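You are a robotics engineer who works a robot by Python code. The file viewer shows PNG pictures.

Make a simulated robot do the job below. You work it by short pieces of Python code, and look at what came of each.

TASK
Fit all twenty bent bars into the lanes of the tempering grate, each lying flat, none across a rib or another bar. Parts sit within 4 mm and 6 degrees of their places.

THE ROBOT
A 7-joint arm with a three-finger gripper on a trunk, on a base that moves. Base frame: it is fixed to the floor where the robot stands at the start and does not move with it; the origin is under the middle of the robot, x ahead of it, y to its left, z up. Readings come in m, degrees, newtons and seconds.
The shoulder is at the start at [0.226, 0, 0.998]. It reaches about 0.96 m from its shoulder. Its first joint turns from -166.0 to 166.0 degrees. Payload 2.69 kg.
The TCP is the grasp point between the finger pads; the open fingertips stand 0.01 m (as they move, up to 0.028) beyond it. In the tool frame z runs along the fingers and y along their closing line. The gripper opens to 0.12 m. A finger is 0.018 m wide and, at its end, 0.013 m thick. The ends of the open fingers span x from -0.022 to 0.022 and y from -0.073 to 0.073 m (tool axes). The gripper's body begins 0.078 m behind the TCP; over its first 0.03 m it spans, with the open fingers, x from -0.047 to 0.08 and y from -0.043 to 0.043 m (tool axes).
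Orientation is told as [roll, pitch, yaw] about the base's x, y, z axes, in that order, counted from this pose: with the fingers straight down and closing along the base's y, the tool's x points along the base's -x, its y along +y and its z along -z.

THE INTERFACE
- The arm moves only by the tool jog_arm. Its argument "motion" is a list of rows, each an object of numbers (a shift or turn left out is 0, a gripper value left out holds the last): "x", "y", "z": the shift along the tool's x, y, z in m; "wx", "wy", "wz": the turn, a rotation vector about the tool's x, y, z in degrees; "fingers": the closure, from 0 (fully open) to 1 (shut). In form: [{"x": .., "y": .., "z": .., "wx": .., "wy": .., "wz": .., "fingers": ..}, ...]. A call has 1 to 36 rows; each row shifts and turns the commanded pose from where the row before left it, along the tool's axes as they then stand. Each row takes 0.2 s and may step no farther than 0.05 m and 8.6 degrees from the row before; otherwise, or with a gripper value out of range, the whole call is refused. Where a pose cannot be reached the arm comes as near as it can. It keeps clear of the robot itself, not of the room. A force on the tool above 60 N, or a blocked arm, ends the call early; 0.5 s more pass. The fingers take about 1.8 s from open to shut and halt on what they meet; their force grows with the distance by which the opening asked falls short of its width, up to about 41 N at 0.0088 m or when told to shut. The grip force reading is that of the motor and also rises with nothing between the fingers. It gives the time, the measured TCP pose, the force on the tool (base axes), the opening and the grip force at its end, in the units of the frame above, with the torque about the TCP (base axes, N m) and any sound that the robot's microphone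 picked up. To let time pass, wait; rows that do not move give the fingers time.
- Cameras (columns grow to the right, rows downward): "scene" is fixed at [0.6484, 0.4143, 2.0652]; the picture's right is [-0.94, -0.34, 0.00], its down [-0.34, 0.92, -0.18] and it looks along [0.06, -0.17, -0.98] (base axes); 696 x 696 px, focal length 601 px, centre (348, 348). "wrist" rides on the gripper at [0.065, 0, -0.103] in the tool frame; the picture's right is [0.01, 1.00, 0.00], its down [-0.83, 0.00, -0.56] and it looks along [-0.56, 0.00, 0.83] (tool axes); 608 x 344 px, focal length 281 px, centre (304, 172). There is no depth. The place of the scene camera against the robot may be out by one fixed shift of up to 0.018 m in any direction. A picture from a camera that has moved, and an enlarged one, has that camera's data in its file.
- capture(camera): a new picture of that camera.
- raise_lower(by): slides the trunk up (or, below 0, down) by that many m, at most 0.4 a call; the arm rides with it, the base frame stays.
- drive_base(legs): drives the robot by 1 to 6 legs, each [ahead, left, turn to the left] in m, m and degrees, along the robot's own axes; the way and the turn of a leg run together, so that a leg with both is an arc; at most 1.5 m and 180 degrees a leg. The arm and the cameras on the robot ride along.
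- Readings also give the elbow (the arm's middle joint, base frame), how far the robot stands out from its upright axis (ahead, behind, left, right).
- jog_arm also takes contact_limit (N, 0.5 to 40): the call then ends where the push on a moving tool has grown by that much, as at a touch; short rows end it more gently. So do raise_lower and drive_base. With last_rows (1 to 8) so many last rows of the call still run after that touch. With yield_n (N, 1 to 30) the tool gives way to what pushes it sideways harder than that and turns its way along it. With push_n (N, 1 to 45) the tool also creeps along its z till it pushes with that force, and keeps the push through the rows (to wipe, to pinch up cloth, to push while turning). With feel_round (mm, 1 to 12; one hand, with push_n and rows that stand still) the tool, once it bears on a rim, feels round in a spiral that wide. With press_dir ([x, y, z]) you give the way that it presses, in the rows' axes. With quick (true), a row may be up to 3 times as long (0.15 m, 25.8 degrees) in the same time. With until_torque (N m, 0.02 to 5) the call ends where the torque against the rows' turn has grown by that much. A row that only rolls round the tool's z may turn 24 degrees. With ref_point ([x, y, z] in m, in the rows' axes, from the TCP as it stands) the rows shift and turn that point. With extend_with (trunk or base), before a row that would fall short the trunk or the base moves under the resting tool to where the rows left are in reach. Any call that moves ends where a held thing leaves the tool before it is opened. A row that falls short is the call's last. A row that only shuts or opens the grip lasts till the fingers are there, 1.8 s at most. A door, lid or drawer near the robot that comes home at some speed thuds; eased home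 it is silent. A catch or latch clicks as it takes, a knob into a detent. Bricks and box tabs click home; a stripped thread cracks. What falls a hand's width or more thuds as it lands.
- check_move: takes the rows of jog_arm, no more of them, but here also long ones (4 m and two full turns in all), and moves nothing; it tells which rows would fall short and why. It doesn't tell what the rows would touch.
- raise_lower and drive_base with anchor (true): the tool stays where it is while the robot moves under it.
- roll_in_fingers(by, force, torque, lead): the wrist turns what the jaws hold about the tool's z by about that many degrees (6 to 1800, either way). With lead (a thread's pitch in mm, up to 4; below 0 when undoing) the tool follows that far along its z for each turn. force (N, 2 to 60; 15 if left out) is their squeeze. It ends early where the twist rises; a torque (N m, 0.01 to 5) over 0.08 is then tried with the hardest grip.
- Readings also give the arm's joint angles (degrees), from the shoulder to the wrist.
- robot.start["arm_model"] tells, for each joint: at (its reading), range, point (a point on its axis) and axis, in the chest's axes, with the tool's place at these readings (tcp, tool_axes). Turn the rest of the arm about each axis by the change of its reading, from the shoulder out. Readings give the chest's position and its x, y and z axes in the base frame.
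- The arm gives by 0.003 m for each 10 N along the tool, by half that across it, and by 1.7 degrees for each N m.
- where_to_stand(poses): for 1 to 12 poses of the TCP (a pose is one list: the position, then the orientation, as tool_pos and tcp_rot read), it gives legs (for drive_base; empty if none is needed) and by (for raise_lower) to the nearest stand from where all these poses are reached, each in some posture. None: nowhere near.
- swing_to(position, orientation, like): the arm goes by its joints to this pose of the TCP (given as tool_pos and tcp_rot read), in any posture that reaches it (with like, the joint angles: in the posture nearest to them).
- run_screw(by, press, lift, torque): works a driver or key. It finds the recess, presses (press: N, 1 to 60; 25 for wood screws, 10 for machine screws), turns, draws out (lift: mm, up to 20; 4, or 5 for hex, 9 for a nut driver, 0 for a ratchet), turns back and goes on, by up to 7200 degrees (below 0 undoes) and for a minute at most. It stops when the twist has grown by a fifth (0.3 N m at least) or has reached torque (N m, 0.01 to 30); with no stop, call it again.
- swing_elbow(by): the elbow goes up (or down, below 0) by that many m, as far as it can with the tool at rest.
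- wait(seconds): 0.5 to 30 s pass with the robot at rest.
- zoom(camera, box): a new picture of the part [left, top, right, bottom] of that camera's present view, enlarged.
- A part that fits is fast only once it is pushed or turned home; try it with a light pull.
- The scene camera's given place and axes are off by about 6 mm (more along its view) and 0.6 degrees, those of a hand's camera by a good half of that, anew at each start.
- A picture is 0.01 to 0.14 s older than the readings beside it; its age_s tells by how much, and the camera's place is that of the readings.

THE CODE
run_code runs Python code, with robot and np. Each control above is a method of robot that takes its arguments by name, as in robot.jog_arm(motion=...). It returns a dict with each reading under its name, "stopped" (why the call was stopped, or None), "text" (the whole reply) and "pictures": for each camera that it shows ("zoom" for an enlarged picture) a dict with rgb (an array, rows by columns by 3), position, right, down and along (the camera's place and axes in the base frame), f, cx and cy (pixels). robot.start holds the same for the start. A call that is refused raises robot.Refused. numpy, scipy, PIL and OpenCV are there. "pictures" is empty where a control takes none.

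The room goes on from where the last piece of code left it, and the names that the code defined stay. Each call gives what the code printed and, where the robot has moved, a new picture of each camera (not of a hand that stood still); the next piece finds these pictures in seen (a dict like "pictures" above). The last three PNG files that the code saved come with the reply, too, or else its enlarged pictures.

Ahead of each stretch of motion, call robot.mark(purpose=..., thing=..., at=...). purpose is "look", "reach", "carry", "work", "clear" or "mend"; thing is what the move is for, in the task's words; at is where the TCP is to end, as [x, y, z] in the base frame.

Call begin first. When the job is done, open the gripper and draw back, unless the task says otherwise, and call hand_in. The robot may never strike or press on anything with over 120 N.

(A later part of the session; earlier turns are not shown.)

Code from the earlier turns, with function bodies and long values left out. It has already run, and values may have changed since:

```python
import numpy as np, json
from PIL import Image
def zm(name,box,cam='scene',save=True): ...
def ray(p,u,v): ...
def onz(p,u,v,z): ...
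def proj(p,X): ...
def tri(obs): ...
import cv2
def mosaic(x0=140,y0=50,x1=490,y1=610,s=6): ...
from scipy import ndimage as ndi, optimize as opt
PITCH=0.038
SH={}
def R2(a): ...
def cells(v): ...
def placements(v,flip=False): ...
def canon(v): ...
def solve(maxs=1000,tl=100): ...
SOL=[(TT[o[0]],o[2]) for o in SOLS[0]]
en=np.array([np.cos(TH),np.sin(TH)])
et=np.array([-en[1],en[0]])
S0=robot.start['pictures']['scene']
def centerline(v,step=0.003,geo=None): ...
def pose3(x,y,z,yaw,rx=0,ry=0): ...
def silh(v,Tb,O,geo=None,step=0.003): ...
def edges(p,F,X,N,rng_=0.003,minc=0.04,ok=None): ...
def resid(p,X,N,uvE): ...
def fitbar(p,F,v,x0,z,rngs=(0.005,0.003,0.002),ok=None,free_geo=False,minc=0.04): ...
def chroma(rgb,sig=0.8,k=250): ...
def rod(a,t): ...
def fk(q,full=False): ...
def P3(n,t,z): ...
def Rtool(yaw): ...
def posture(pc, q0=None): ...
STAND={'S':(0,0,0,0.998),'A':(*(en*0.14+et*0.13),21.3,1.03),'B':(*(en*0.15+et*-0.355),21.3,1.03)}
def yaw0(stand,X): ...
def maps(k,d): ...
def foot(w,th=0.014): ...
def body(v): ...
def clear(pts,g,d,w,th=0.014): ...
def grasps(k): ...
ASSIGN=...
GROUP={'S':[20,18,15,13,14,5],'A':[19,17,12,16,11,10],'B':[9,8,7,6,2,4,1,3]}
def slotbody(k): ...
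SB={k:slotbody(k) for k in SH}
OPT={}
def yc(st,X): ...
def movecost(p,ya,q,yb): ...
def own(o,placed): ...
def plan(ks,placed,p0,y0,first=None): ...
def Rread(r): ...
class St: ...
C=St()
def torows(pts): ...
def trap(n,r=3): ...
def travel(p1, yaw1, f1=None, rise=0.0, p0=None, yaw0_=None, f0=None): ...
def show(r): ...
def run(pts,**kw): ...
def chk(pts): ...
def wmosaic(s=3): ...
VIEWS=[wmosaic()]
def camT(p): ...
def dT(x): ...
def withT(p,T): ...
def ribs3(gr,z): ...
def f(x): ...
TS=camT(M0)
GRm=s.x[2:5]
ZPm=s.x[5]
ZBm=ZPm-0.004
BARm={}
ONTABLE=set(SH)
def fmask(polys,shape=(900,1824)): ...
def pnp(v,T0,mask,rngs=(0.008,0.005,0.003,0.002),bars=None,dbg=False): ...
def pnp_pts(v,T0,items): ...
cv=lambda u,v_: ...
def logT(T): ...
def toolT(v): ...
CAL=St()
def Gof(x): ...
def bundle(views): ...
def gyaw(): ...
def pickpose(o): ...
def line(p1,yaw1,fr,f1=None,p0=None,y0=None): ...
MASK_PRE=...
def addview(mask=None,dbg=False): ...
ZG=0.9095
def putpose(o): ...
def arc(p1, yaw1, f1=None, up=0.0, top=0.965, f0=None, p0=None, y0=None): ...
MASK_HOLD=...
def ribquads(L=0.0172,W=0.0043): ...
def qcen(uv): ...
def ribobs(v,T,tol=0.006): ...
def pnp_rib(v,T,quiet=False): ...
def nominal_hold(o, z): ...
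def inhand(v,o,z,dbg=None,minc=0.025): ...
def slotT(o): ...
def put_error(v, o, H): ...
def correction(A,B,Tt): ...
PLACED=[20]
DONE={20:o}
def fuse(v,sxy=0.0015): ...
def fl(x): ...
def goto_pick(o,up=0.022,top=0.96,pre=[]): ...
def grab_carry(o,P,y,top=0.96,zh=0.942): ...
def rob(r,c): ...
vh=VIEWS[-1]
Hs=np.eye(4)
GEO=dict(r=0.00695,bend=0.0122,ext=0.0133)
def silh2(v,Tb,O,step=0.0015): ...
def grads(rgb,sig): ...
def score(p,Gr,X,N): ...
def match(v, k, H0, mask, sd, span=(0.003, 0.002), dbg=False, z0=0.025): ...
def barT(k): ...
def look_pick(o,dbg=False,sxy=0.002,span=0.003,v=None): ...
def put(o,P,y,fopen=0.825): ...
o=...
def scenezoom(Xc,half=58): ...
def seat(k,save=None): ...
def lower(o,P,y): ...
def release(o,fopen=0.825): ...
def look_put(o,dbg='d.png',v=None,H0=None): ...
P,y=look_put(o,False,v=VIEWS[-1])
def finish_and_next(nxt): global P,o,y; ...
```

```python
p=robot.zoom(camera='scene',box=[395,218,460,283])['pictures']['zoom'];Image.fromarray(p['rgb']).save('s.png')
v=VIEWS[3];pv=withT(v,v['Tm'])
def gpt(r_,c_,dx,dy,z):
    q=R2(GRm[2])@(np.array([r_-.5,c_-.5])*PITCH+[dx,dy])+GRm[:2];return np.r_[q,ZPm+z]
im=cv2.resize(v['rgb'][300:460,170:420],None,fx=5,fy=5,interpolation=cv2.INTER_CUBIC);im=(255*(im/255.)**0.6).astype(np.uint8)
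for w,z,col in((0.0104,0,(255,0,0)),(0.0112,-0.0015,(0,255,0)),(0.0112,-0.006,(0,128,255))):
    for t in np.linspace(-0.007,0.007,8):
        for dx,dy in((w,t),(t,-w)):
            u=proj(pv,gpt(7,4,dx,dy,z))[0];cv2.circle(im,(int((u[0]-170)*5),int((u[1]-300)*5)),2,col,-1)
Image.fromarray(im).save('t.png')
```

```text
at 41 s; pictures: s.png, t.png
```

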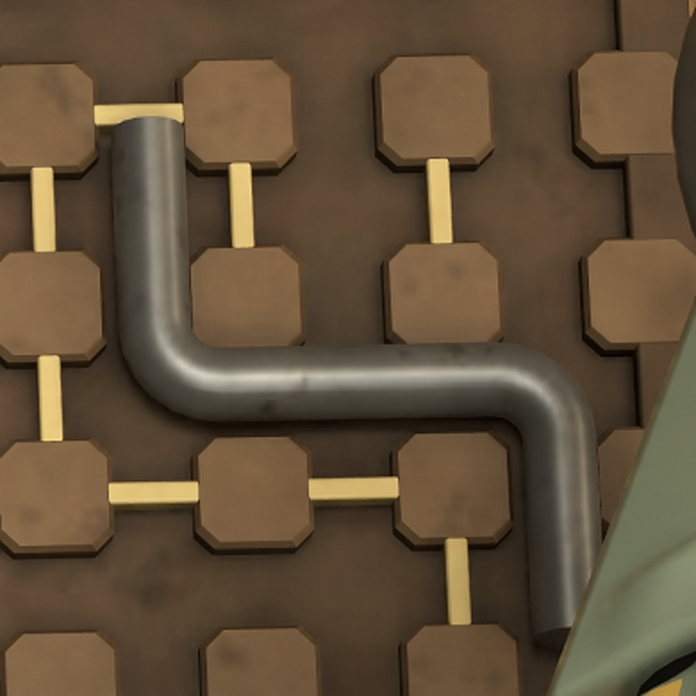

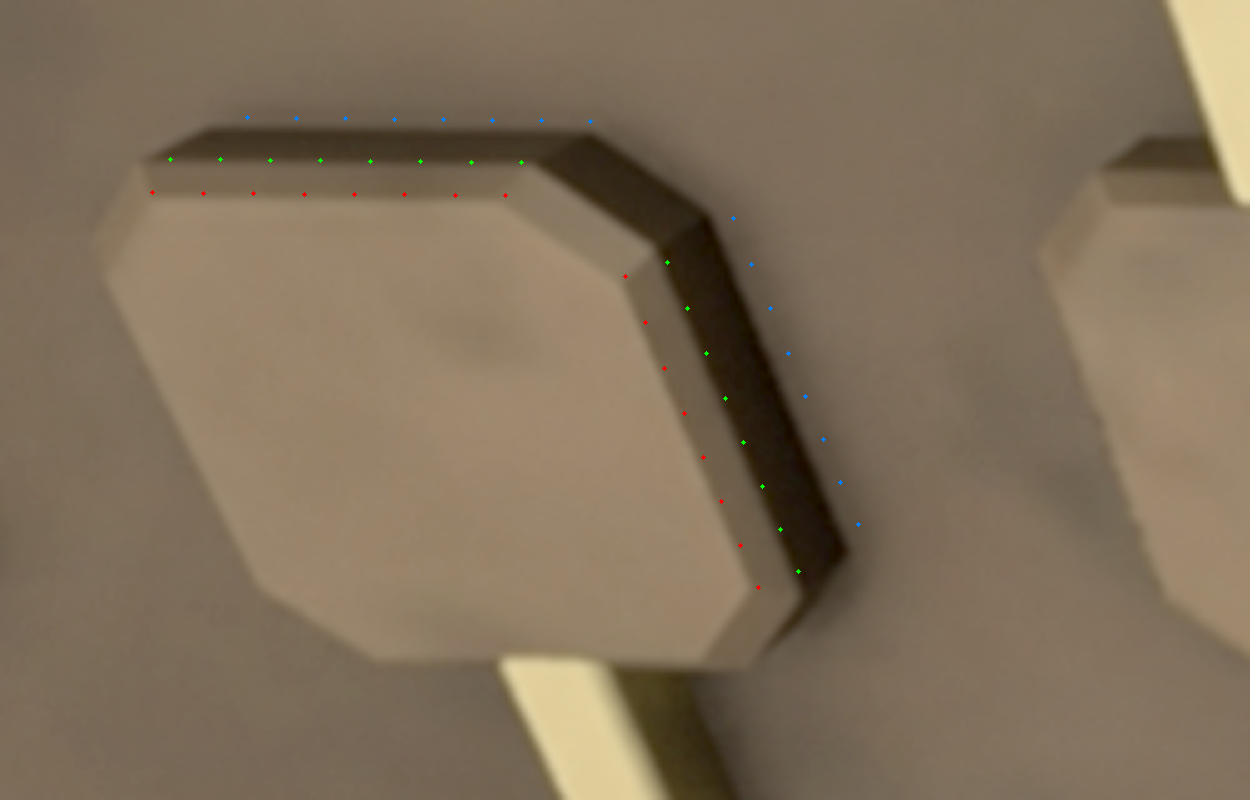

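```python
import inspect
def seat(k,save=None,quiet=False):
    o=DONE[k];T0=slotT(o).copy();T0[2,3]+=0.002;c=cells(SH[k])*PITCH;c=np.c_[c,np.zeros(len(c)),np.ones(len(c))];cen=(c@T0.T)[:,:3].mean(0)
    p=scenezoom(cen);X0,N0=silh2(SH[k],T0,TS[:3,3]);G1=grads(p['rgb'],1.0);piv=np.eye(4);piv[:3,3]=cen;ip=np.linalg.inv(piv)
    D=lambda x:piv@dT(np.r_[x[0],x[1],0,0,0,x[2]])@ip
    cost=lambda x:-score(p,G1,X0@D(x)[:3,:3].T+D(x)[:3,3],N0).mean()
    _,a,b,t=min((cost([a,b,t]),a,b,t) for a in np.arange(-.004,.0041,.0004) for b in np.arange(-.004,.0041,.0004) for t in np.radians([-2.25,-1.5,-.75,0,.75,1.5,2.25]))
    sc=np.array([3e-4,3e-4,5e-3]);s=opt.minimize(lambda y:cost(np.array([a,b,t])+y*sc),np.zeros(3),method='Nelder-Mead',options=dict(initial_simplex=np.vstack([np.zeros(3),np.eye(3)])));x=np.array([a,b,t])+s.x*sc
    print('seat',k,'off mm',(R2(-GRm[2])@x[:2]*1e3).round(2),'deg',round(np.degrees(x[2]),2),'score',round(-s.fun,2))
    if save: Image.fromarray(p['rgb']).resize((464,464),Image.LANCZOS).save(save)
    return x,-s.fun
bundle(VIEWS)
def pick_and_carry():
    global P,y
    if not(C.ok and grab_carry(o,P,y)): print('HALT at grab');C.ok=False;return False
    P,y=look_put(o);print('put ok',C.ok);return C.ok
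pick_and_carry()
```

```text
G [ 1.96 -0.49 -2.98 -0.04 -0.   -0.09] sd [0.28 0.31 0.81 0.04 0.05 0.05]
M [ 0.53  1.18 -3.89 -0.21  0.14 -0.19] sd [0.25 0.37 0.76 0.08 0.06 0.06] chi2 24.7 56
t 42.6 pos [0.5032, 0.3283, 0.9089] err [ 1.3  0.6 -0.9] rot [-0.2, 0.0, -155.0] F [-0.6, 0.0, 0.1] open 0.0139 36.8 q [10.4, 108.1, -79.0, 113.5, -68.9, 92.2, 80.5] 
t 45.6 pos [0.7385, 0.0884, 0.9425] err [1.  0.3 0.5] rot [-0.1, -0.1, -159.1] F [0.7, 0.7, -1.5] open 0.0139 40.9 q [38.2, 104.5, -77.1, 92.0, -74.6, 102.1, 36.0] 
ribs 23 med px 0.25 area 0.87 sd [0.19 0.23 0.08 0.07 0.04 0.02]
fuse [-0.26  0.15  0.42 -0.03 -0.14 -0.07]
match [ 0.69 -0.31 -0.12 -0.06 -0.45 -0.19] n 74 score 0.63
put corr [-0.69 -0.34] -0.12 sag [-0.2  0.1  0.1  0.4  0.5] release z 0.9194
put ok True
at 46 s; pictures: scene, wrist, d.png
```

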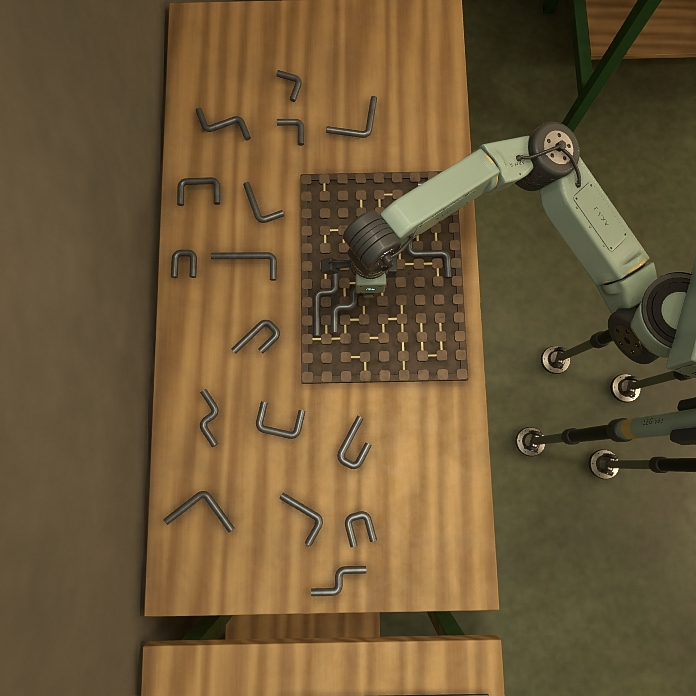

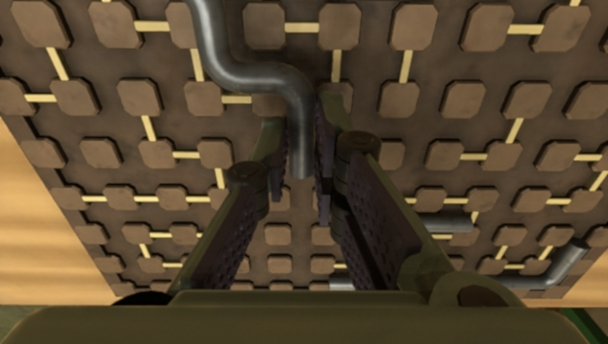

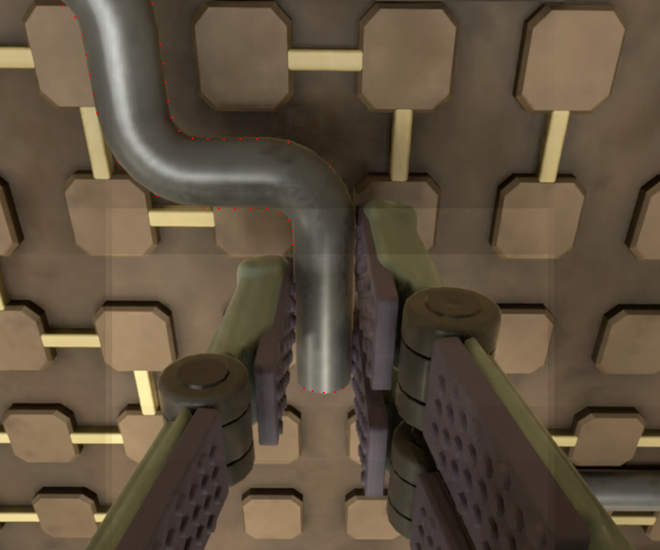

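```python
finish_and_next(OPT[13][3])
```

```text
t 47.3 pos [0.7372, 0.089, 0.9196] err [0.4 1.3 0.2] rot [0.2, 0.1, -159.0] F [-0.8, 1.6, -1.7] open 0.0139 40.8 q [38.9, 102.8, -78.6, 94.2, -76.2, 100.1, 36.9] 
fuse [ 0.02  0.25 -0.72  0.08 -0.08 -0.02]
at bottom: worst 1.49 mean [1.43 0.02] tip gap 0.3
t 48.0 pos [0.7372, 0.0889, 0.9201] err [0.4 1.2 0.7] rot [0.2, 0.1, -159.0] F [0.1, 0.6, 1.5] open 0.0213 0.1 q [38.8, 102.9, -78.5, 94.2, -76.2, 100.1, 36.9] 
t 50.9 pos [0.6378, 0.3894, 0.9401] err [ 1.4 -0.5  0.1] rot [0.1, 0.1, -98.1] F [0.4, 0.2, -0.3] open 0.03 0.0 q [-1.4, 105.3, -80.6, 80.7, -76.3, 101.3, 2.8] 
seat 15 off mm [ 1.02 -0.16] deg -0.16 score 0.79
match [-1.01 -0.03  0.59  0.02 -0.01 -0.07] n 116 score 0.78
pick corr mm [-0.91 -0.52] yaw 0.17 grip z 0.9098
pick ok True
at 51 s; pictures: scene, wrist, s.png, d.png
```

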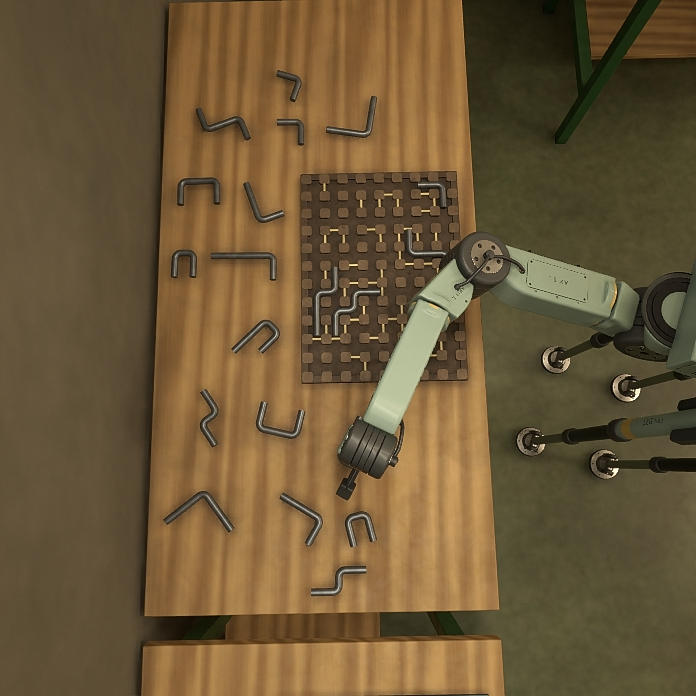

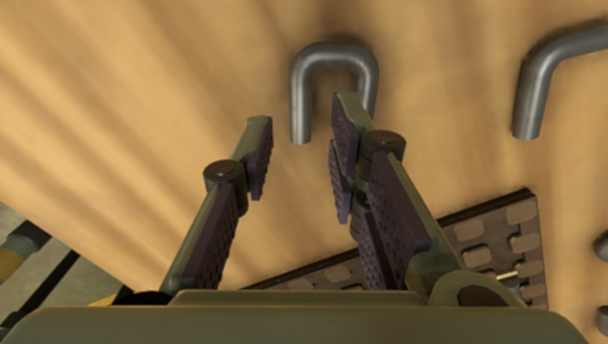

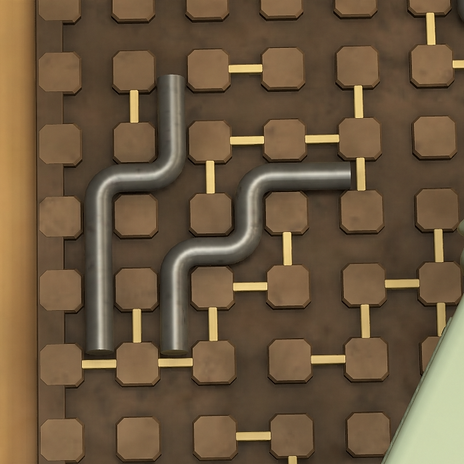

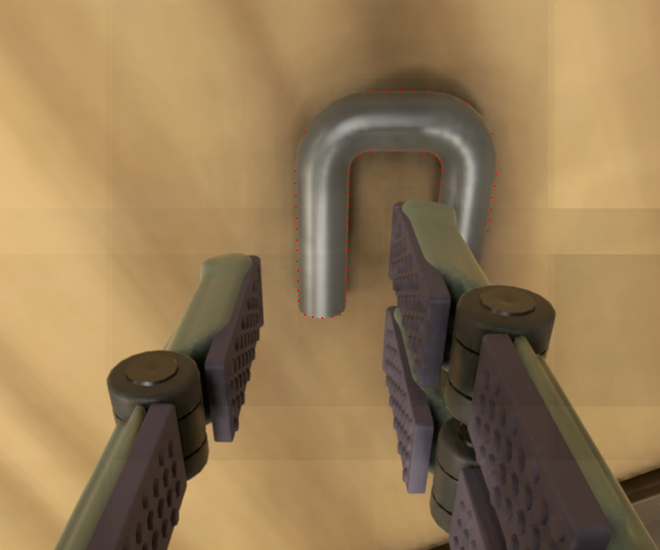

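```python
def grab_carry(o,P,y,top=0.96,zh=0.942):
    P=np.r_[P[:2],np.clip(P[2],ZG-0.001,ZG+0.001)]
    B=body(SH[o['k']]);oth=B[np.abs((B-o['g'])@np.array([o['d'][1],-o['d'][0]]))>GEO['r']+0.003]
    f=0.795 if clear(oth,o['g'],o['d'],0.030)<0.0042 else None
    robot.mark(purpose='reach',thing='bent bar',at=fl(P))
    p0=C.p.copy();y0=C.yaw;pts=[]
    for a,b in zip([.5,.9,1,1],[.25,.65,.92,1.]):
        q=p0+(P-p0)*a;q[2]=p0[2]+(P[2]-p0[2])*b;pts.append((q,y0+(y-y0)*a,f))
    r=run(pts+[(P,y,None),(P,y,1.0)])
    if r['stopped'] or not 0.011<r['opening']<0.016: print('GRIP?');return False
    return carry(o,top,zh)
def carry(o,top=0.96,zh=0.942):
    X,yp=putpose(o);pts=arc(np.r_[X[:2],zh],yp,up=0.022,top=top);t=chk(pts)
    if 'every row is in reach' not in t: print('CHECK',t);return False
    robot.mark(purpose='carry',thing='bent bar',at=fl([X[0],X[1],0.919]))
    r=run(pts);return not r['stopped']
pick_and_carry()
```

```text
t 52.9 pos [0.6367, 0.3903, 0.9103] err [1.2 0.9 0.5] rot [0.1, 0.0, -98.1] F [-0.3, 0.4, -0.8] open 0.0141 41.2 q [-0.6, 103.0, -82.4, 83.4, -77.9, 98.8, 3.9] 
t 58.0 pos [0.6312, 0.1255, 0.9425] err [-0.3  1.   0.5] rot [0.0, 0.0, 111.3] F [-0.3, -0.1, -1.4] open 0.0141 40.8 q [43.7, 111.3, -76.0, 112.0, -65.0, 94.2, 140.7] 
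ribs 12 med px 0.29 area 0.88 sd [0.39 0.69 0.27 0.19 0.11 0.09]
fuse [ 0.26  0.1   0.49 -0.    0.05  0.08]
match [-0.04 -0.21 -0.33  0.05 -0.24 -0.1 ] n 87 score 0.65
put corr [ 0.04 -1.08] -0.15 sag [-0.5 -0.3 -0.2 -0.2 -0.3] release z 0.9201
put ok True
at 58 s; pictures: scene, wrist, d.png
```

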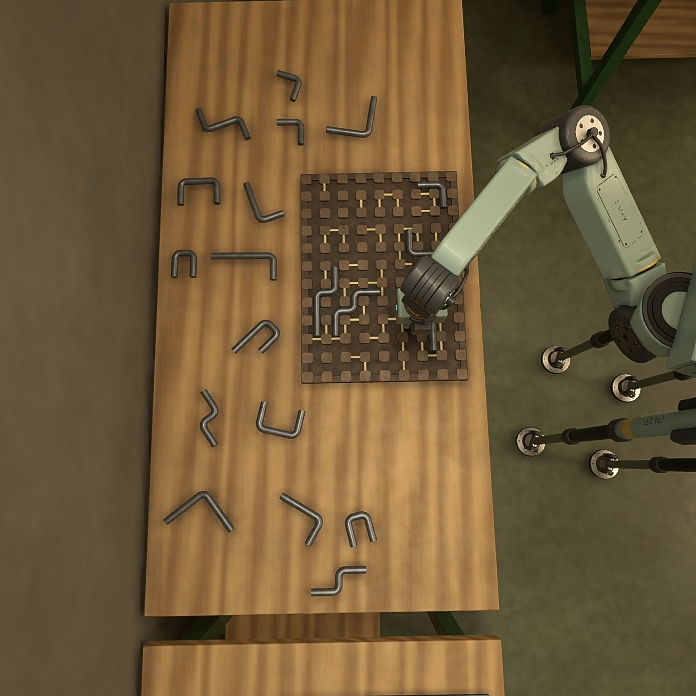

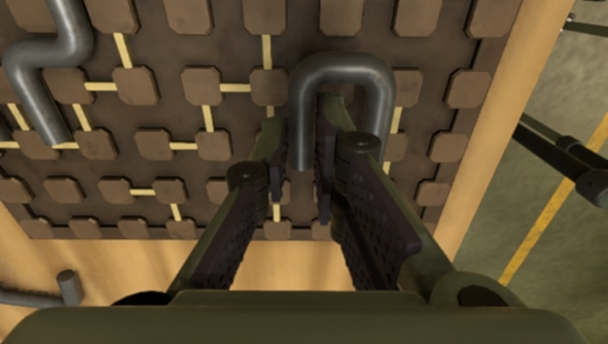

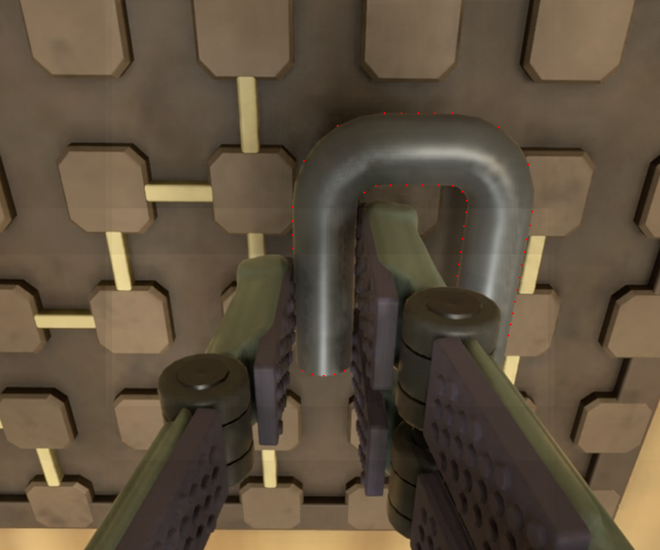

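```python
finish_and_next(OPT[18][0])
```

```text
t 59.4 pos [0.6301, 0.125, 0.9206] err [-1.4  1.6  0.5] rot [-0.1, 0.0, 111.3] F [-0.1, -0.2, -2.9] open 0.0141 40.8 q [44.0, 110.2, -78.0, 114.0, -66.9, 92.2, 141.4] 
fuse [-0.63 -0.12  0.34 -0.02  0.08  0.06]
at bottom: worst 1.33 mean [1.24 0.86] tip gap 1.3
t 60.2 pos [0.6301, 0.1249, 0.9208] err [-1.4  1.5  0.7] rot [-0.1, -0.1, 110.7] F [-0.1, -0.3, 0.3] open 0.021 0.0 q [44.0, 110.2, -78.0, 113.9, -66.8, 92.1, 141.9] 
t 63.5 pos [0.6058, 0.5473, 0.9392] err [-0.5  1.  -0.8] rot [0.2, -0.1, 125.2] F [0.4, -0.3, 0.2] open 0.0305 0.0 q [-31.4, 109.1, -96.8, 46.3, -71.3, 98.5, 132.8] 
seat 13 off mm [1.59 0.73] deg -0.18 score 0.7
match [ 0.13 -0.28  0.53  0.02 -0.02 -0.11] n 117 score 0.74
pick corr mm [ 0.78 -0.87] yaw 0.04 grip z 0.9114
pick ok True
at 63 s; pictures: scene, wrist, s.png, d.png
```

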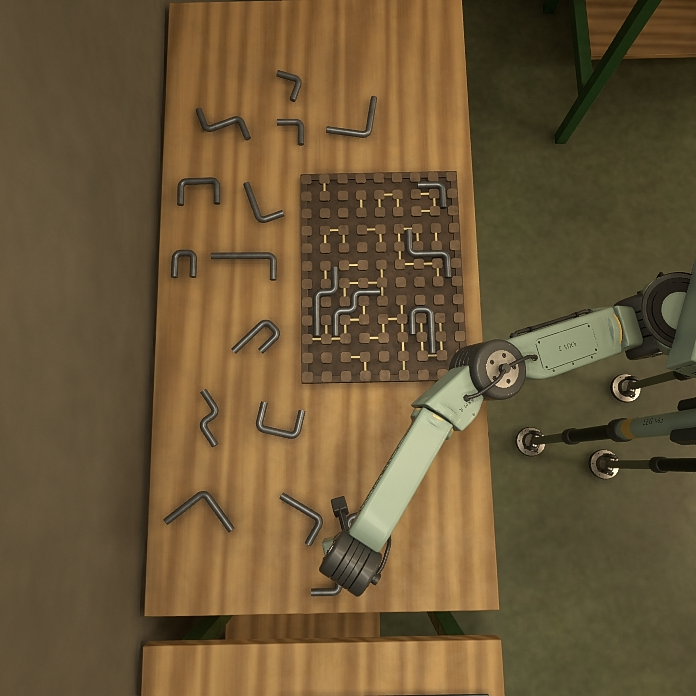

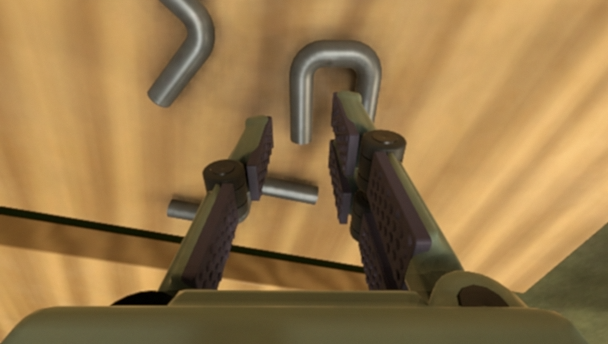

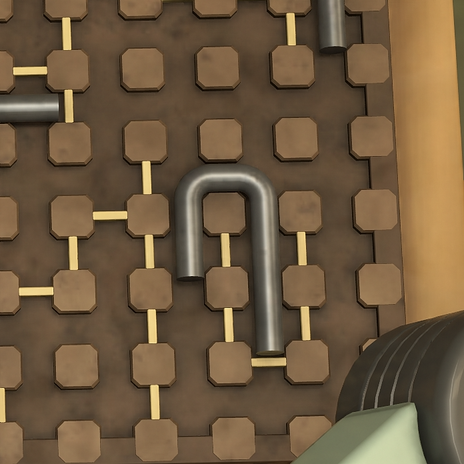

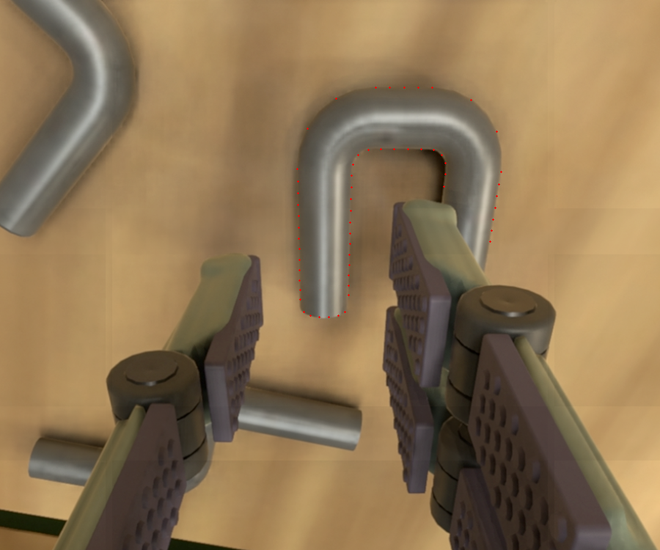

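```python
pick_and_carry()
```

```text
t 65.5 pos [0.6086, 0.5468, 0.9114] err [1.5 1.4 0.9] rot [0.1, 0.1, 125.0] F [-1.0, 0.4, -0.1] open 0.0142 39.9 q [-29.8, 107.4, -97.4, 49.6, -72.1, 95.9, 134.1] 
t 69.6 pos [0.6662, -0.0664, 0.9417] err [ 1.4  0.9 -0.3] rot [-0.1, 0.1, 111.3] F [0.7, 0.1, -1.8] open 0.0142 41.2 q [65.7, 105.1, -73.4, 108.6, -70.4, 100.2, 115.7] 
ribs 15 med px 0.22 area 0.89 sd [0.33 0.43 0.39 0.11 0.1  0.06]
fuse [-0.45  1.69 -0.25  0.05  0.06  0.05]
match [-1.02 -0.17 -0.    1.17 -0.32 -0.13] n 85 score 0.58
put corr [ 1.   -1.93] -0.27 sag [-0.   0.2  1.   0.8] release z 0.92
put ok True
at 70 s; pictures: scene, wrist, d.png
```

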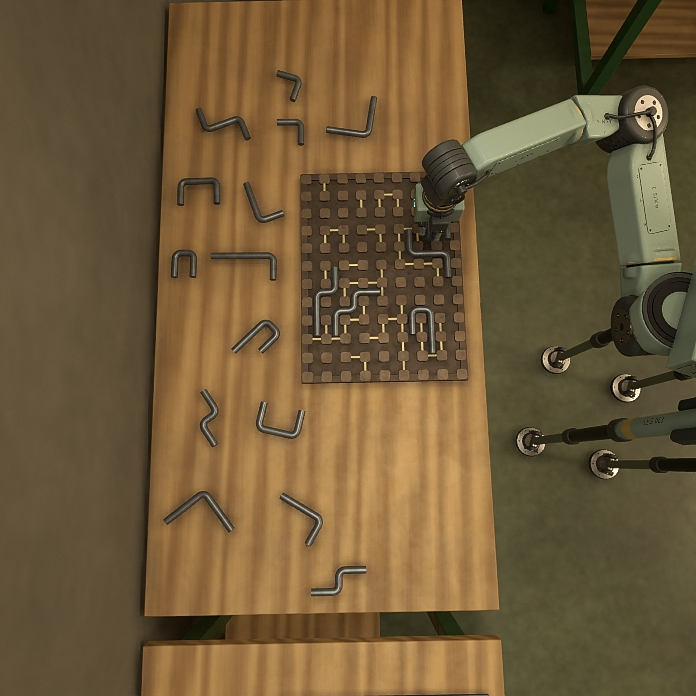

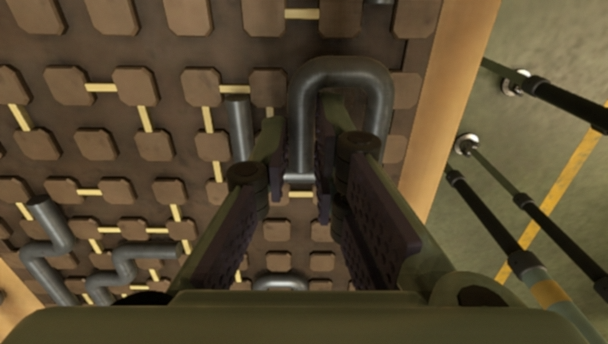

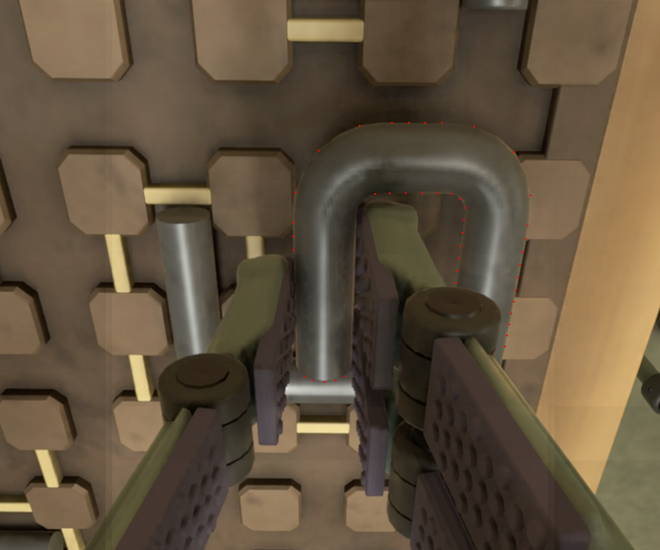

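```python
def tob(X): return (CAL.G@np.r_[X,1])[:3]
for uv in [(462,2),(498,609)]:
    X=tob(onz(withT(S0,TS),*uv,ZBm-0.007))[:2];print('edge n',(X@en).round(4),(X@et).round(3))
def leg_to(n,t,hd):
    x,y_,h=C.last['robot x, y, heading'];d=R2(np.radians(-h))@(en*n+et*t-[x,y_]);th=np.radians(hd-h)
    A=np.eye(2) if abs(th)<1e-4 else np.array([[np.sin(th),-(1-np.cos(th))],[1-np.cos(th),np.sin(th)]])/th
    a=np.linalg.solve(A,d);return [round(float(a[0]),4),round(float(a[1]),4),round(float(hd-h),2)]
def resync(r,dyaw=0):
    C.last=r;cam=robot.capture(camera='wrist')['pictures']['wrist'];v=dict(cam);v['tp']=np.array(r['tool_pos']);v['tR']=Rread(r);T=toolT(v)
    C.p=T[:3,3].copy();C.R=T[:3,:3].copy();yy=np.degrees(np.arctan2(-T[1,0],-T[0,0]));C.yaw=(yy-(C.yaw+dyaw)+180)%360-180+C.yaw+dyaw;show(r)
if finish_and_next(None):
    robot.mark(purpose='clear',thing='bent bar',at=fl(C.p+[0,0,0.055]))
    run(line(C.p+[0,0,0.055],C.yaw,[.12,.45,.82,1.]))
    leg=leg_to(0.135,0.12,21.2);print(leg)
    robot.mark(purpose='reach',thing='bent bars at the far left',at=[0.72,0.34,0.975])
    r=robot.drive_base(legs=[leg]);print(r['text']);resync(r,leg[2])
    b=np.array(r['robot x, y, heading'][:2]);print('base n,t',b@en,b@et);seat(18,'s.png')
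```

```text
edge n 0.4894 -0.856
edge n 0.4956 0.424
t 71.1 pos [0.6677, -0.0665, 0.9194] err [ 1.9  2.8 -0.6] rot [-0.2, 0.2, 110.7] F [0.5, -0.6, -1.4] open 0.0142 40.5 q [65.9, 103.6, -75.5, 109.8, -72.3, 98.4, 116.1] 
fuse [ 0.56  0.99 -0.44 -0.06 -0.06 -0.09]
at bottom: worst 1.29 mean [-0.09 -1.23] tip gap 0.2
t 71.9 pos [0.6677, -0.0665, 0.9199] err [ 1.9  2.8 -0.1] rot [-0.2, 0.1, 110.7] F [-0.1, 0.0, 0.0] open 0.0212 0.1 q [65.9, 103.6, -75.5, 109.7, -72.3, 98.5, 116.1] 
t 73.2 pos [0.6662, -0.0666, 0.9757] err [0.4 2.7 0.7] rot [-0.2, 0.1, 110.7] F [-0.5, -0.5, -0.2] open 0.0212 0.0 q [65.1, 107.9, -71.1, 105.4, -67.4, 102.4, 115.0] 
[0.1098, 0.1452, 21.3]
time_s: 75.2
tool_pos: [0.7248, 0.3431, 0.9752]
tcp_rot: [-0.2, 0.2, 132.0]
force: [0.4, -0.3, 0.5]
torque: [0.01, 0.0, 0.0]
opening: 0.0212
gripper_force: 0.2
joint angles: [65.1, 107.9, -71.1, 105.3, -67.5, 102.4, 115.0]
elbow: [0.5587, 0.0343, 1.1184]
trunk travel left (down, up): [-0.575, 0.038]
robot x, y, heading: [0.0762, 0.1632, 21.2]
stands out: [0.718, 0.306, 0.306, 0.365]
chest position: [0.1981, 0.2079, 0.9978]
chest axes: [[0.9316, 0.3634, -0.0001], [-0.3634, 0.9316, -0.0002], [0.0, 0.0002, 1.0]]
t 75.2 pos [0.7248, 0.3431, 0.9752] err [ 0.1 -0.   0.4] rot [-0.2, 0.2, 132.0] F [0.4, -0.3, 0.5] open 0.0212 0.2 q [65.1, 107.9, -71.1, 105.3, -67.5, 102.4, 115.0] 
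base n,t 0.13021233333457807 0.12444046065313619
seat 18 off mm [ 0.14 -1.1 ] deg 0.02 score 0.83
at 75 s; pictures: scene, wrist, s.png
```

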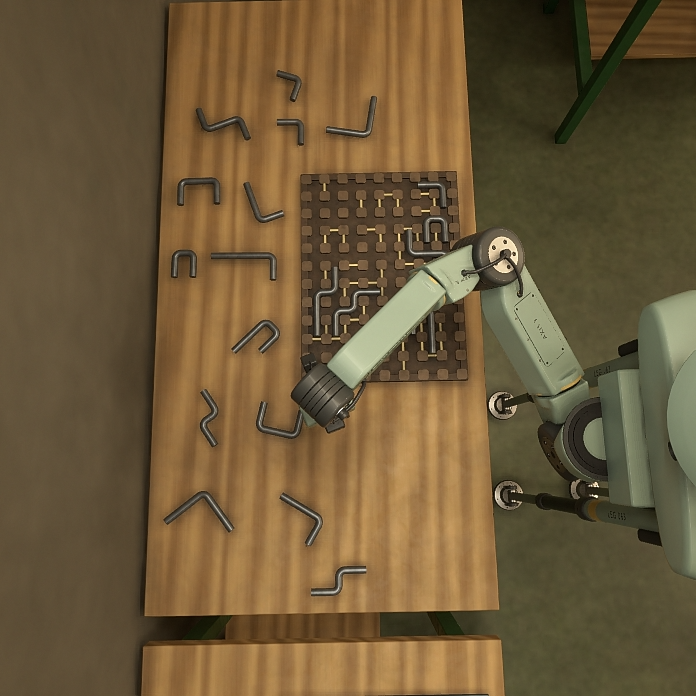

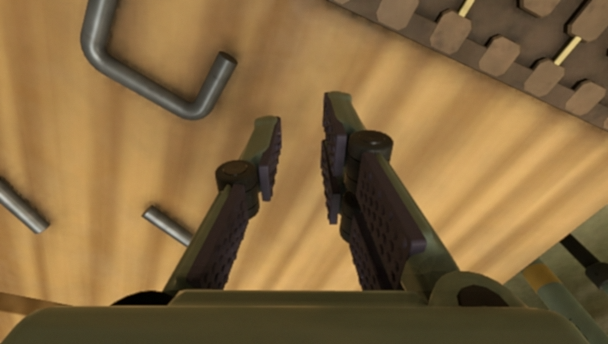

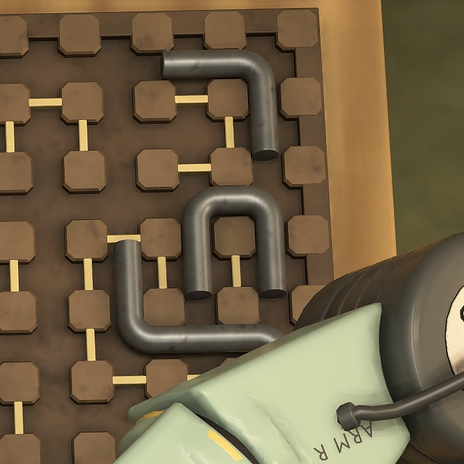

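```python
v=wmosaic();T0=np.linalg.inv(CAL.G)@toolT(v);H0=np.linalg.inv(T0)@barT(12)
x,H,q=match(v,12,H0,MASK_PRE,[.005,.005,0.0005,.12,.12,.5],(0.008,0.008),False,z0=H0[2,3])
def build(st,ks,slots=None):
  for k in ks:
    OPT[k]=[]
    for c,g,d in grasps(k):
        b=BARm[k];gp=tob(np.r_[R2(b[2])@g+b[:2],ZBm])[:2];dp=R2(b[2])@d
        ct=min([clear(body(SH[j])@R2(BARm[j][2]).T+BARm[j][:2],R2(b[2])@g+b[:2],dp,0.03) for j in ONTABLE if j!=k]+[1])
        y1,e1,_=yc(st,gp);ya=(np.degrees(np.arctan2(dp[1],dp[0]))-180-y1+180)%360-180+y1
        for o_,a in maps(k,SOL[ASSIGN[k][0]][1]):
            gg=R2(a)@g+o_;dg=R2(a)@d;tp=tob(np.r_[R2(GRm[2])@gg+GRm[:2],ZPm])[:2];dt=R2(GRm[2])@dg
            y2,e2,_=yc(st,tp);yb=(np.degrees(np.arctan2(dt[1],dt[0]))-180-y2+180)%360-180+y2
            cl={j:clear(SB[j],gg,dg,0.021) for j in SH if j!=k}
            if ct>0.006: OPT[k].append(dict(k=k,com=c,g=g,d=d,gp=gp,ya=ya,q7a=y1-ya,tp=tp,yb=yb,q7b=y2-yb,e=(e1,e2),ct=ct,cl=cl,slot=(o_,a)))
def showplan(path,placed):
    placed=list(placed)
    for k,i in path:
        o=OPT[k][i];print(k,i,'com',round(o['com']*1e3),'pick',o['gp'].round(3),round(o['ya']),'q7',round(o['q7a']),'put',o['tp'].round(3),round(o['yb']),'q7',round(o['q7b']),'clear',round(1e3*min([o['cl'][j] for j in placed]+[1])),round(o['ct']*1e3),np.round(o['e'],1));placed.append(k)
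STAND['A2']=(*r['robot x, y, heading'],0.998);build('A2',GROUP['A'])
c,path=plan(GROUP['A'],PLACED,C.p[:2],C.yaw);showplan(path,PLACED);print(C.yaw)
```

```text
match [ 0.08 -0.62  0.45  0.   -0.04 -0.35] n 191 score 0.74
16 3 com 24 pick [0.874 0.581] -212 q7 82 put [0.717 0.009] -69 q7 -90 clear 10 73 [0. 0.]
10 1 com 14 pick [0.925 0.244] -115 q7 -35 put [0.748 0.255] 21 q7 -147 clear 38 80 [0. 0.]
17 0 com 10 pick [0.704 0.531] -10 q7 -87 put [0.651 0.181] -69 q7 -59 clear 21 90 [0. 0.]
19 6 com 34 pick [0.582 0.601] -159 q7 82 put [0.667 0.061] -159 q7 10 clear 7 57 [0. 0.]
11 2 com 34 pick [0.956 0.401] -215 q7 65 put [ 0.766 -0.145] -159 q7 -27 clear 31 63 [0. 0.]
12 3 com 16 pick [0.809 0.413] -172 q7 54 put [0.756 0.013] -69 q7 -91 clear 7 84 [0. 0.]
-227.99234126289383
at 75 s; pictures: 340_zoom.png, 341_zoom.png, 342_zoom.png
```

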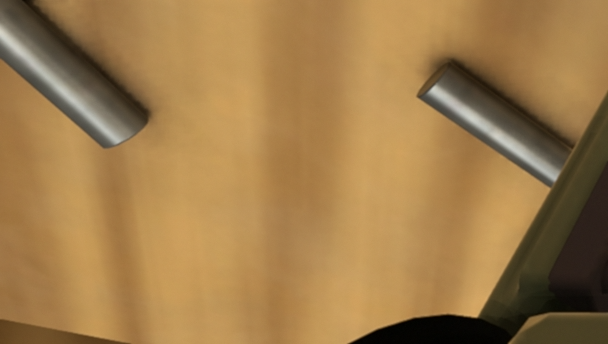

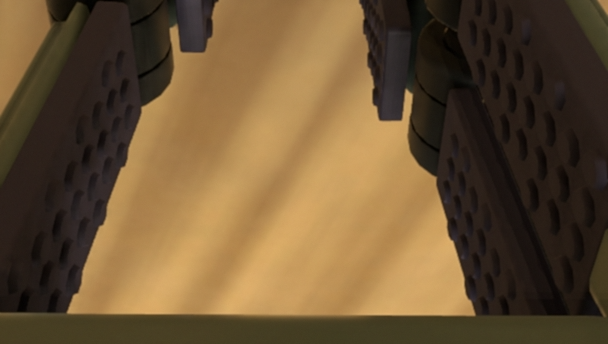

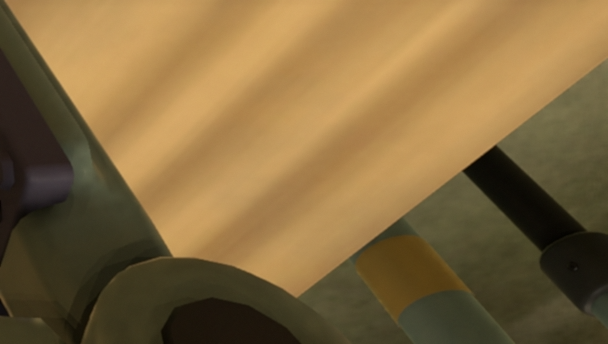

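```python
QUEUE=[OPT[k][i] for k,i in path]
o=QUEUE.pop(0);r=goto_pick(o,up=0,top=0.965)
if r and not r['stopped']:
    P,y=look_pick(o,'p.png');print(C.ok);pick_and_carry()
```

```text
t 77.5 pos [0.873, 0.5812, 0.9396] err [-1.5  0.4 -0.4] rot [0.1, -0.1, 147.9] F [0.3, -0.1, 0.3] open 0.0292 0.1 q [13.4, 105.5, -89.1, 42.4, -79.9, 102.1, 83.7] 
match [-0.08  0.34  0.36 -0.03  0.   -0.19] n 232 score 0.59
pick corr mm [ 1.53 -0.19] yaw 0.39 grip z 0.9105
True
t 79.4 pos [0.8758, 0.5799, 0.9108] err [-0.2 -0.7  0.3] rot [0.1, -0.1, 148.4] F [-1.4, -0.7, 0.6] open 0.0139 35.8 q [14.7, 103.3, -89.8, 45.3, -80.5, 99.6, 84.4] 
t 84.3 pos [0.7181, 0.0103, 0.941] err [ 1.4  1.2 -1. ] rot [0.0, 0.2, -68.8] F [0.2, -0.1, -1.3] open 0.0139 41.0 q [102.0, 104.4, -75.9, 99.3, -73.1, 101.1, -89.1] 
ribs 15 med px 0.25 area 0.88 sd [0.36 0.36 0.13 0.11 0.1  0.04]
fuse [-0.07 -0.74  0.27  0.   -0.04  0.1 ]
match [-1.03 -0.19  0.15  0.39  0.06  0.2 ] n 175 score 0.78
put corr [-0.61  0.26] 0.22 sag [-0.4 -0.1  0.1  0.2  0.2] release z 0.9215
put ok True
at 84 s; pictures: scene, wrist, p.png, d.png
```

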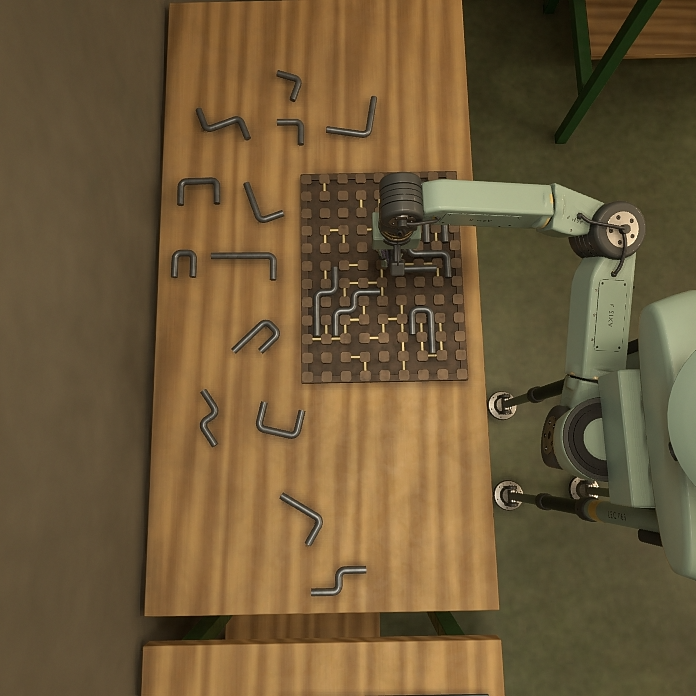

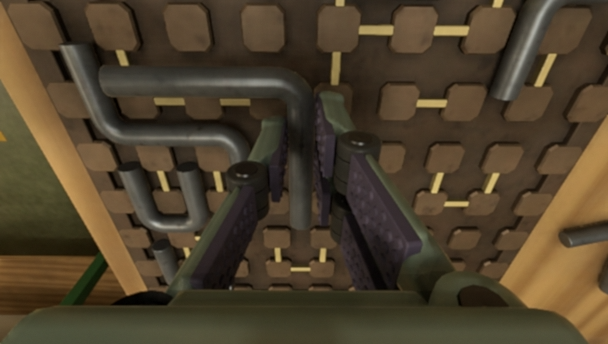

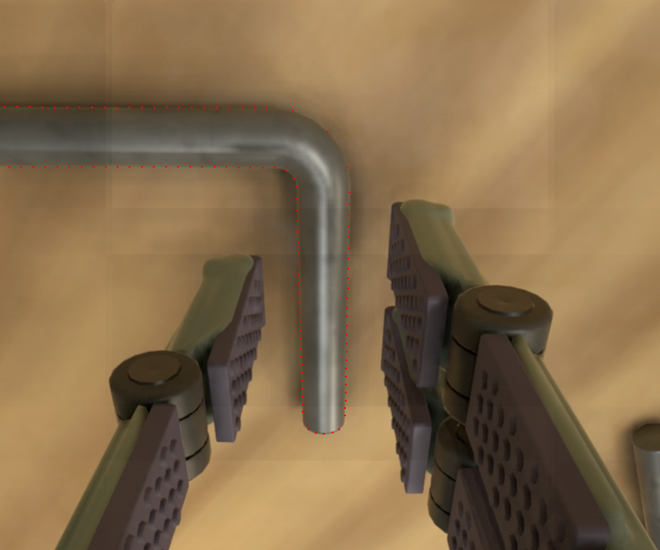

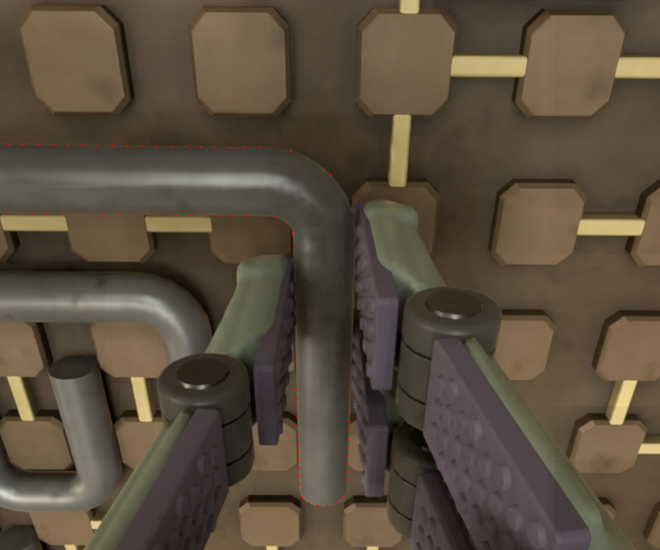

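```python
def cycle():
    if finish_and_next(QUEUE[0]):
        QUEUE.pop(0);return pick_and_carry()
    if QUEUE and o is QUEUE[0]: QUEUE.pop(0)
cycle()
```

```text
t 85.7 pos [0.7162, 0.0098, 0.9215] err [ 0.1  0.5 -0. ] rot [0.1, 0.1, -68.9] F [0.1, 0.0, -2.3] open 0.0139 40.9 q [102.6, 102.9, -77.3, 101.0, -74.5, 99.7, -88.7] 
fuse [ 0.02 -0.29 -0.34 -0.06 -0.02 -0.09]
at bottom: worst 1.46 mean [0.07 1.35] tip gap 2.1
t 86.5 pos [0.7162, 0.0098, 0.9215] err [ 0.1  0.5 -0. ] rot [0.1, 0.1, -68.9] F [-0.4, -0.4, 0.3] open 0.0212 0.1 q [102.6, 102.9, -77.3, 101.0, -74.5, 99.7, -88.7] 
t 89.4 pos [0.9248, 0.2433, 0.9397] err [-0.3 -0.9 -0.3] rot [-0.3, -0.1, -115.4] F [0.3, 0.4, 1.1] open 0.0306 0.2 q [52.4, 108.7, -91.4, 59.5, -73.0, 98.5, -35.2] 
seat 16 off mm [-0.74  1.2 ] deg 0.08 score 0.24
match [-1.13  0.11  0.75 -0.04 -0.    0.58] n 183 score 0.78
pick corr mm [-0.03 -0.32] yaw -0.31 grip z 0.9104
pick ok True
t 91.2 pos [0.9261, 0.245, 0.9099] err [ 1.   1.2 -0.5] rot [-0.1, 0.0, -115.3] F [0.2, 0.6, -0.6] open 0.0138 40.6 q [53.6, 106.5, -92.3, 62.4, -74.2, 95.5, -34.0] 
t 96.4 pos [0.7467, 0.2561, 0.9424] err [-1.3  1.1  0.4] rot [0.1, 0.2, 21.2] F [-0.3, -0.6, -1.3] open 0.0138 41.1 q [75.3, 104.9, -74.0, 105.3, -70.9, 101.1, -145.7] 
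ribs 6 med px 0.22 area 0.87 sd [0.74 1.37 0.71 0.41 0.26 0.16]
fuse [ 0.19  0.53 -0.09 -0.01  0.07  0.02]
match [-0.32 -0.09  0.06  0.4   0.16  0.26] n 129 score 0.65
put corr [ 1.18 -1.15] 0.22 sag [-0.1  0.   0.2 -0.1 -0.2] release z 0.9193
put ok True
at 96 s; pictures: scene, wrist, s.png, d.png
```

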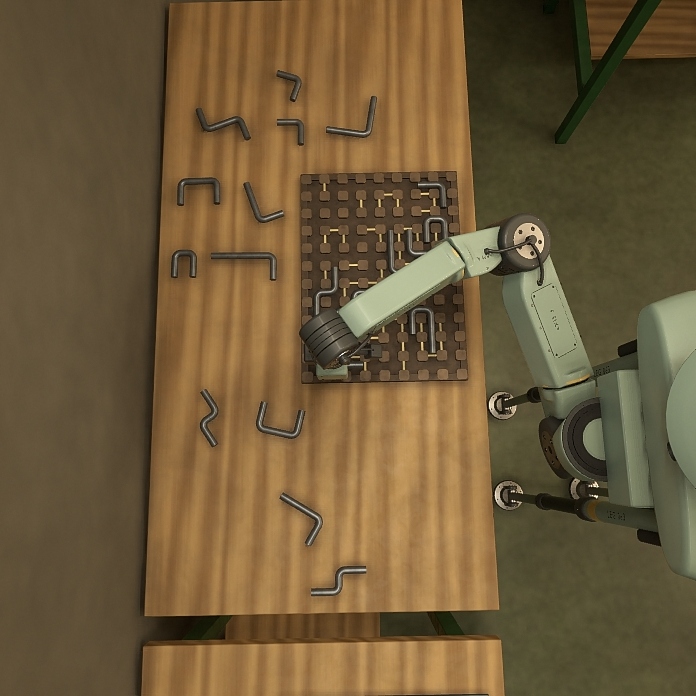

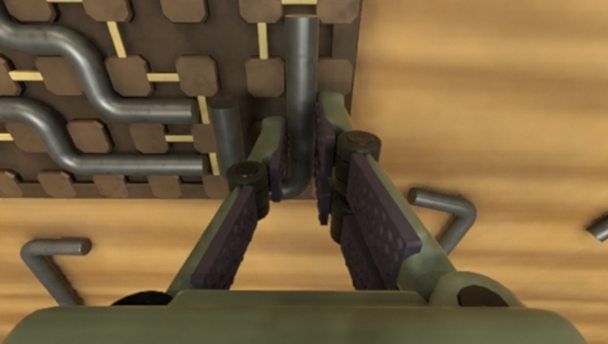

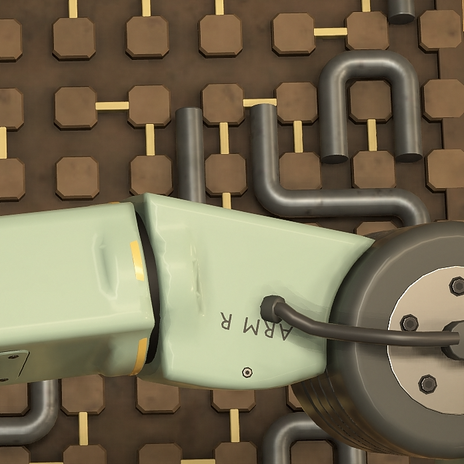

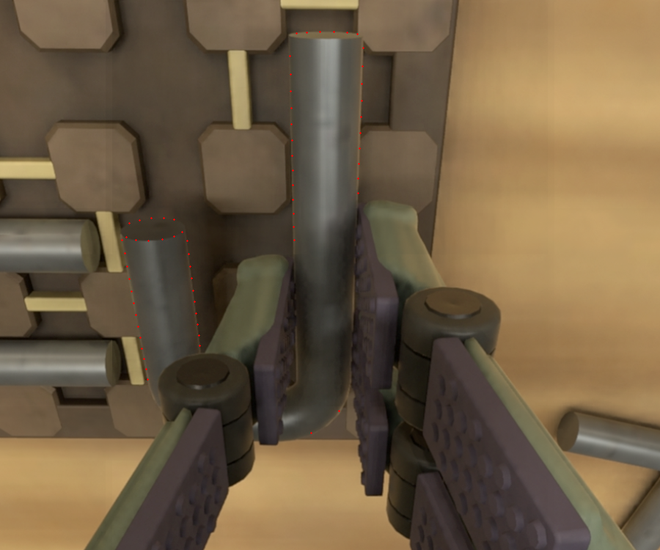

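```python
_lower=lower
def lower(o,P,y): return _lower(o,np.r_[P[:2],np.clip(P[2],0.9185,0.9200)],y)
cycle();seat(16)
```

```text
t 98.0 pos [0.7486, 0.2536, 0.9205] err [-0.6 -0.3  1.2] rot [0.0, 0.2, 21.0] F [0.4, -0.5, -2.2] open 0.0138 41.1 q [75.7, 103.2, -75.8, 106.7, -72.9, 99.5, -145.7] 
fuse [0.55 0.52 0.04 0.03 0.08 0.03]
at bottom: worst 1.77 mean [-1.57  0.2 ] tip gap 0.6
t 98.7 pos [0.7486, 0.2536, 0.9206] err [-0.6 -0.3  1.3] rot [0.1, 0.2, 21.4] F [0.6, 0.0, 0.4] open 0.0211 0.0 q [75.7, 103.2, -75.8, 106.6, -72.9, 99.6, -146.2] 
t 101.4 pos [0.7042, 0.5307, 0.9425] err [ 0.7 -0.4  2.5] rot [0.0, 0.1, -10.0] F [0.2, 0.9, -0.1] open 0.0294 0.0 q [38.4, 111.7, -82.6, 96.1, -67.4, 94.6, -88.7] 
seat 10 off mm [-1.23  0.05] deg -0.03 score 0.68
match [-0.51  0.52  0.34  0.01  0.   -0.03] n 182 score 0.76
pick corr mm [-0.33  1.33] yaw 0.02 grip z 0.9081
pick ok True
t 103.4 pos [0.7038, 0.5319, 0.9092] err [ 0.6 -0.5  0.7] rot [0.1, 0.1, -10.0] F [0.6, 1.1, -0.1] open 0.014 38.1 q [38.5, 109.4, -85.0, 98.4, -70.0, 91.7, -87.7] 
t 106.6 pos [0.6536, 0.1821, 0.9432] err [3.1 1.4 1.2] rot [0.2, -0.1, -68.8] F [0.3, 0.7, -1.5] open 0.014 40.9 q [97.1, 107.4, -69.2, 122.3, -64.4, 97.2, -59.9] 
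ribs 15 med px 0.19 area 0.87 sd [0.42 0.31 0.13 0.09 0.11 0.04]
fuse [ 0.5  -0.73  0.61  0.02 -0.09  0.01]
match [ 0.02 -0.17 -0.88 -0.95 -0.25  0.05] n 120 score 0.74
put corr [-2.05 -0.42] -0.06 sag [-1.1 -0.9 -0.7 -1.4] release z 0.9198
put ok True
seat 16 off mm [-0.56  1.55] deg 0.4 score 0.77
at 107 s; pictures: scene, wrist, s.png, d.png
```

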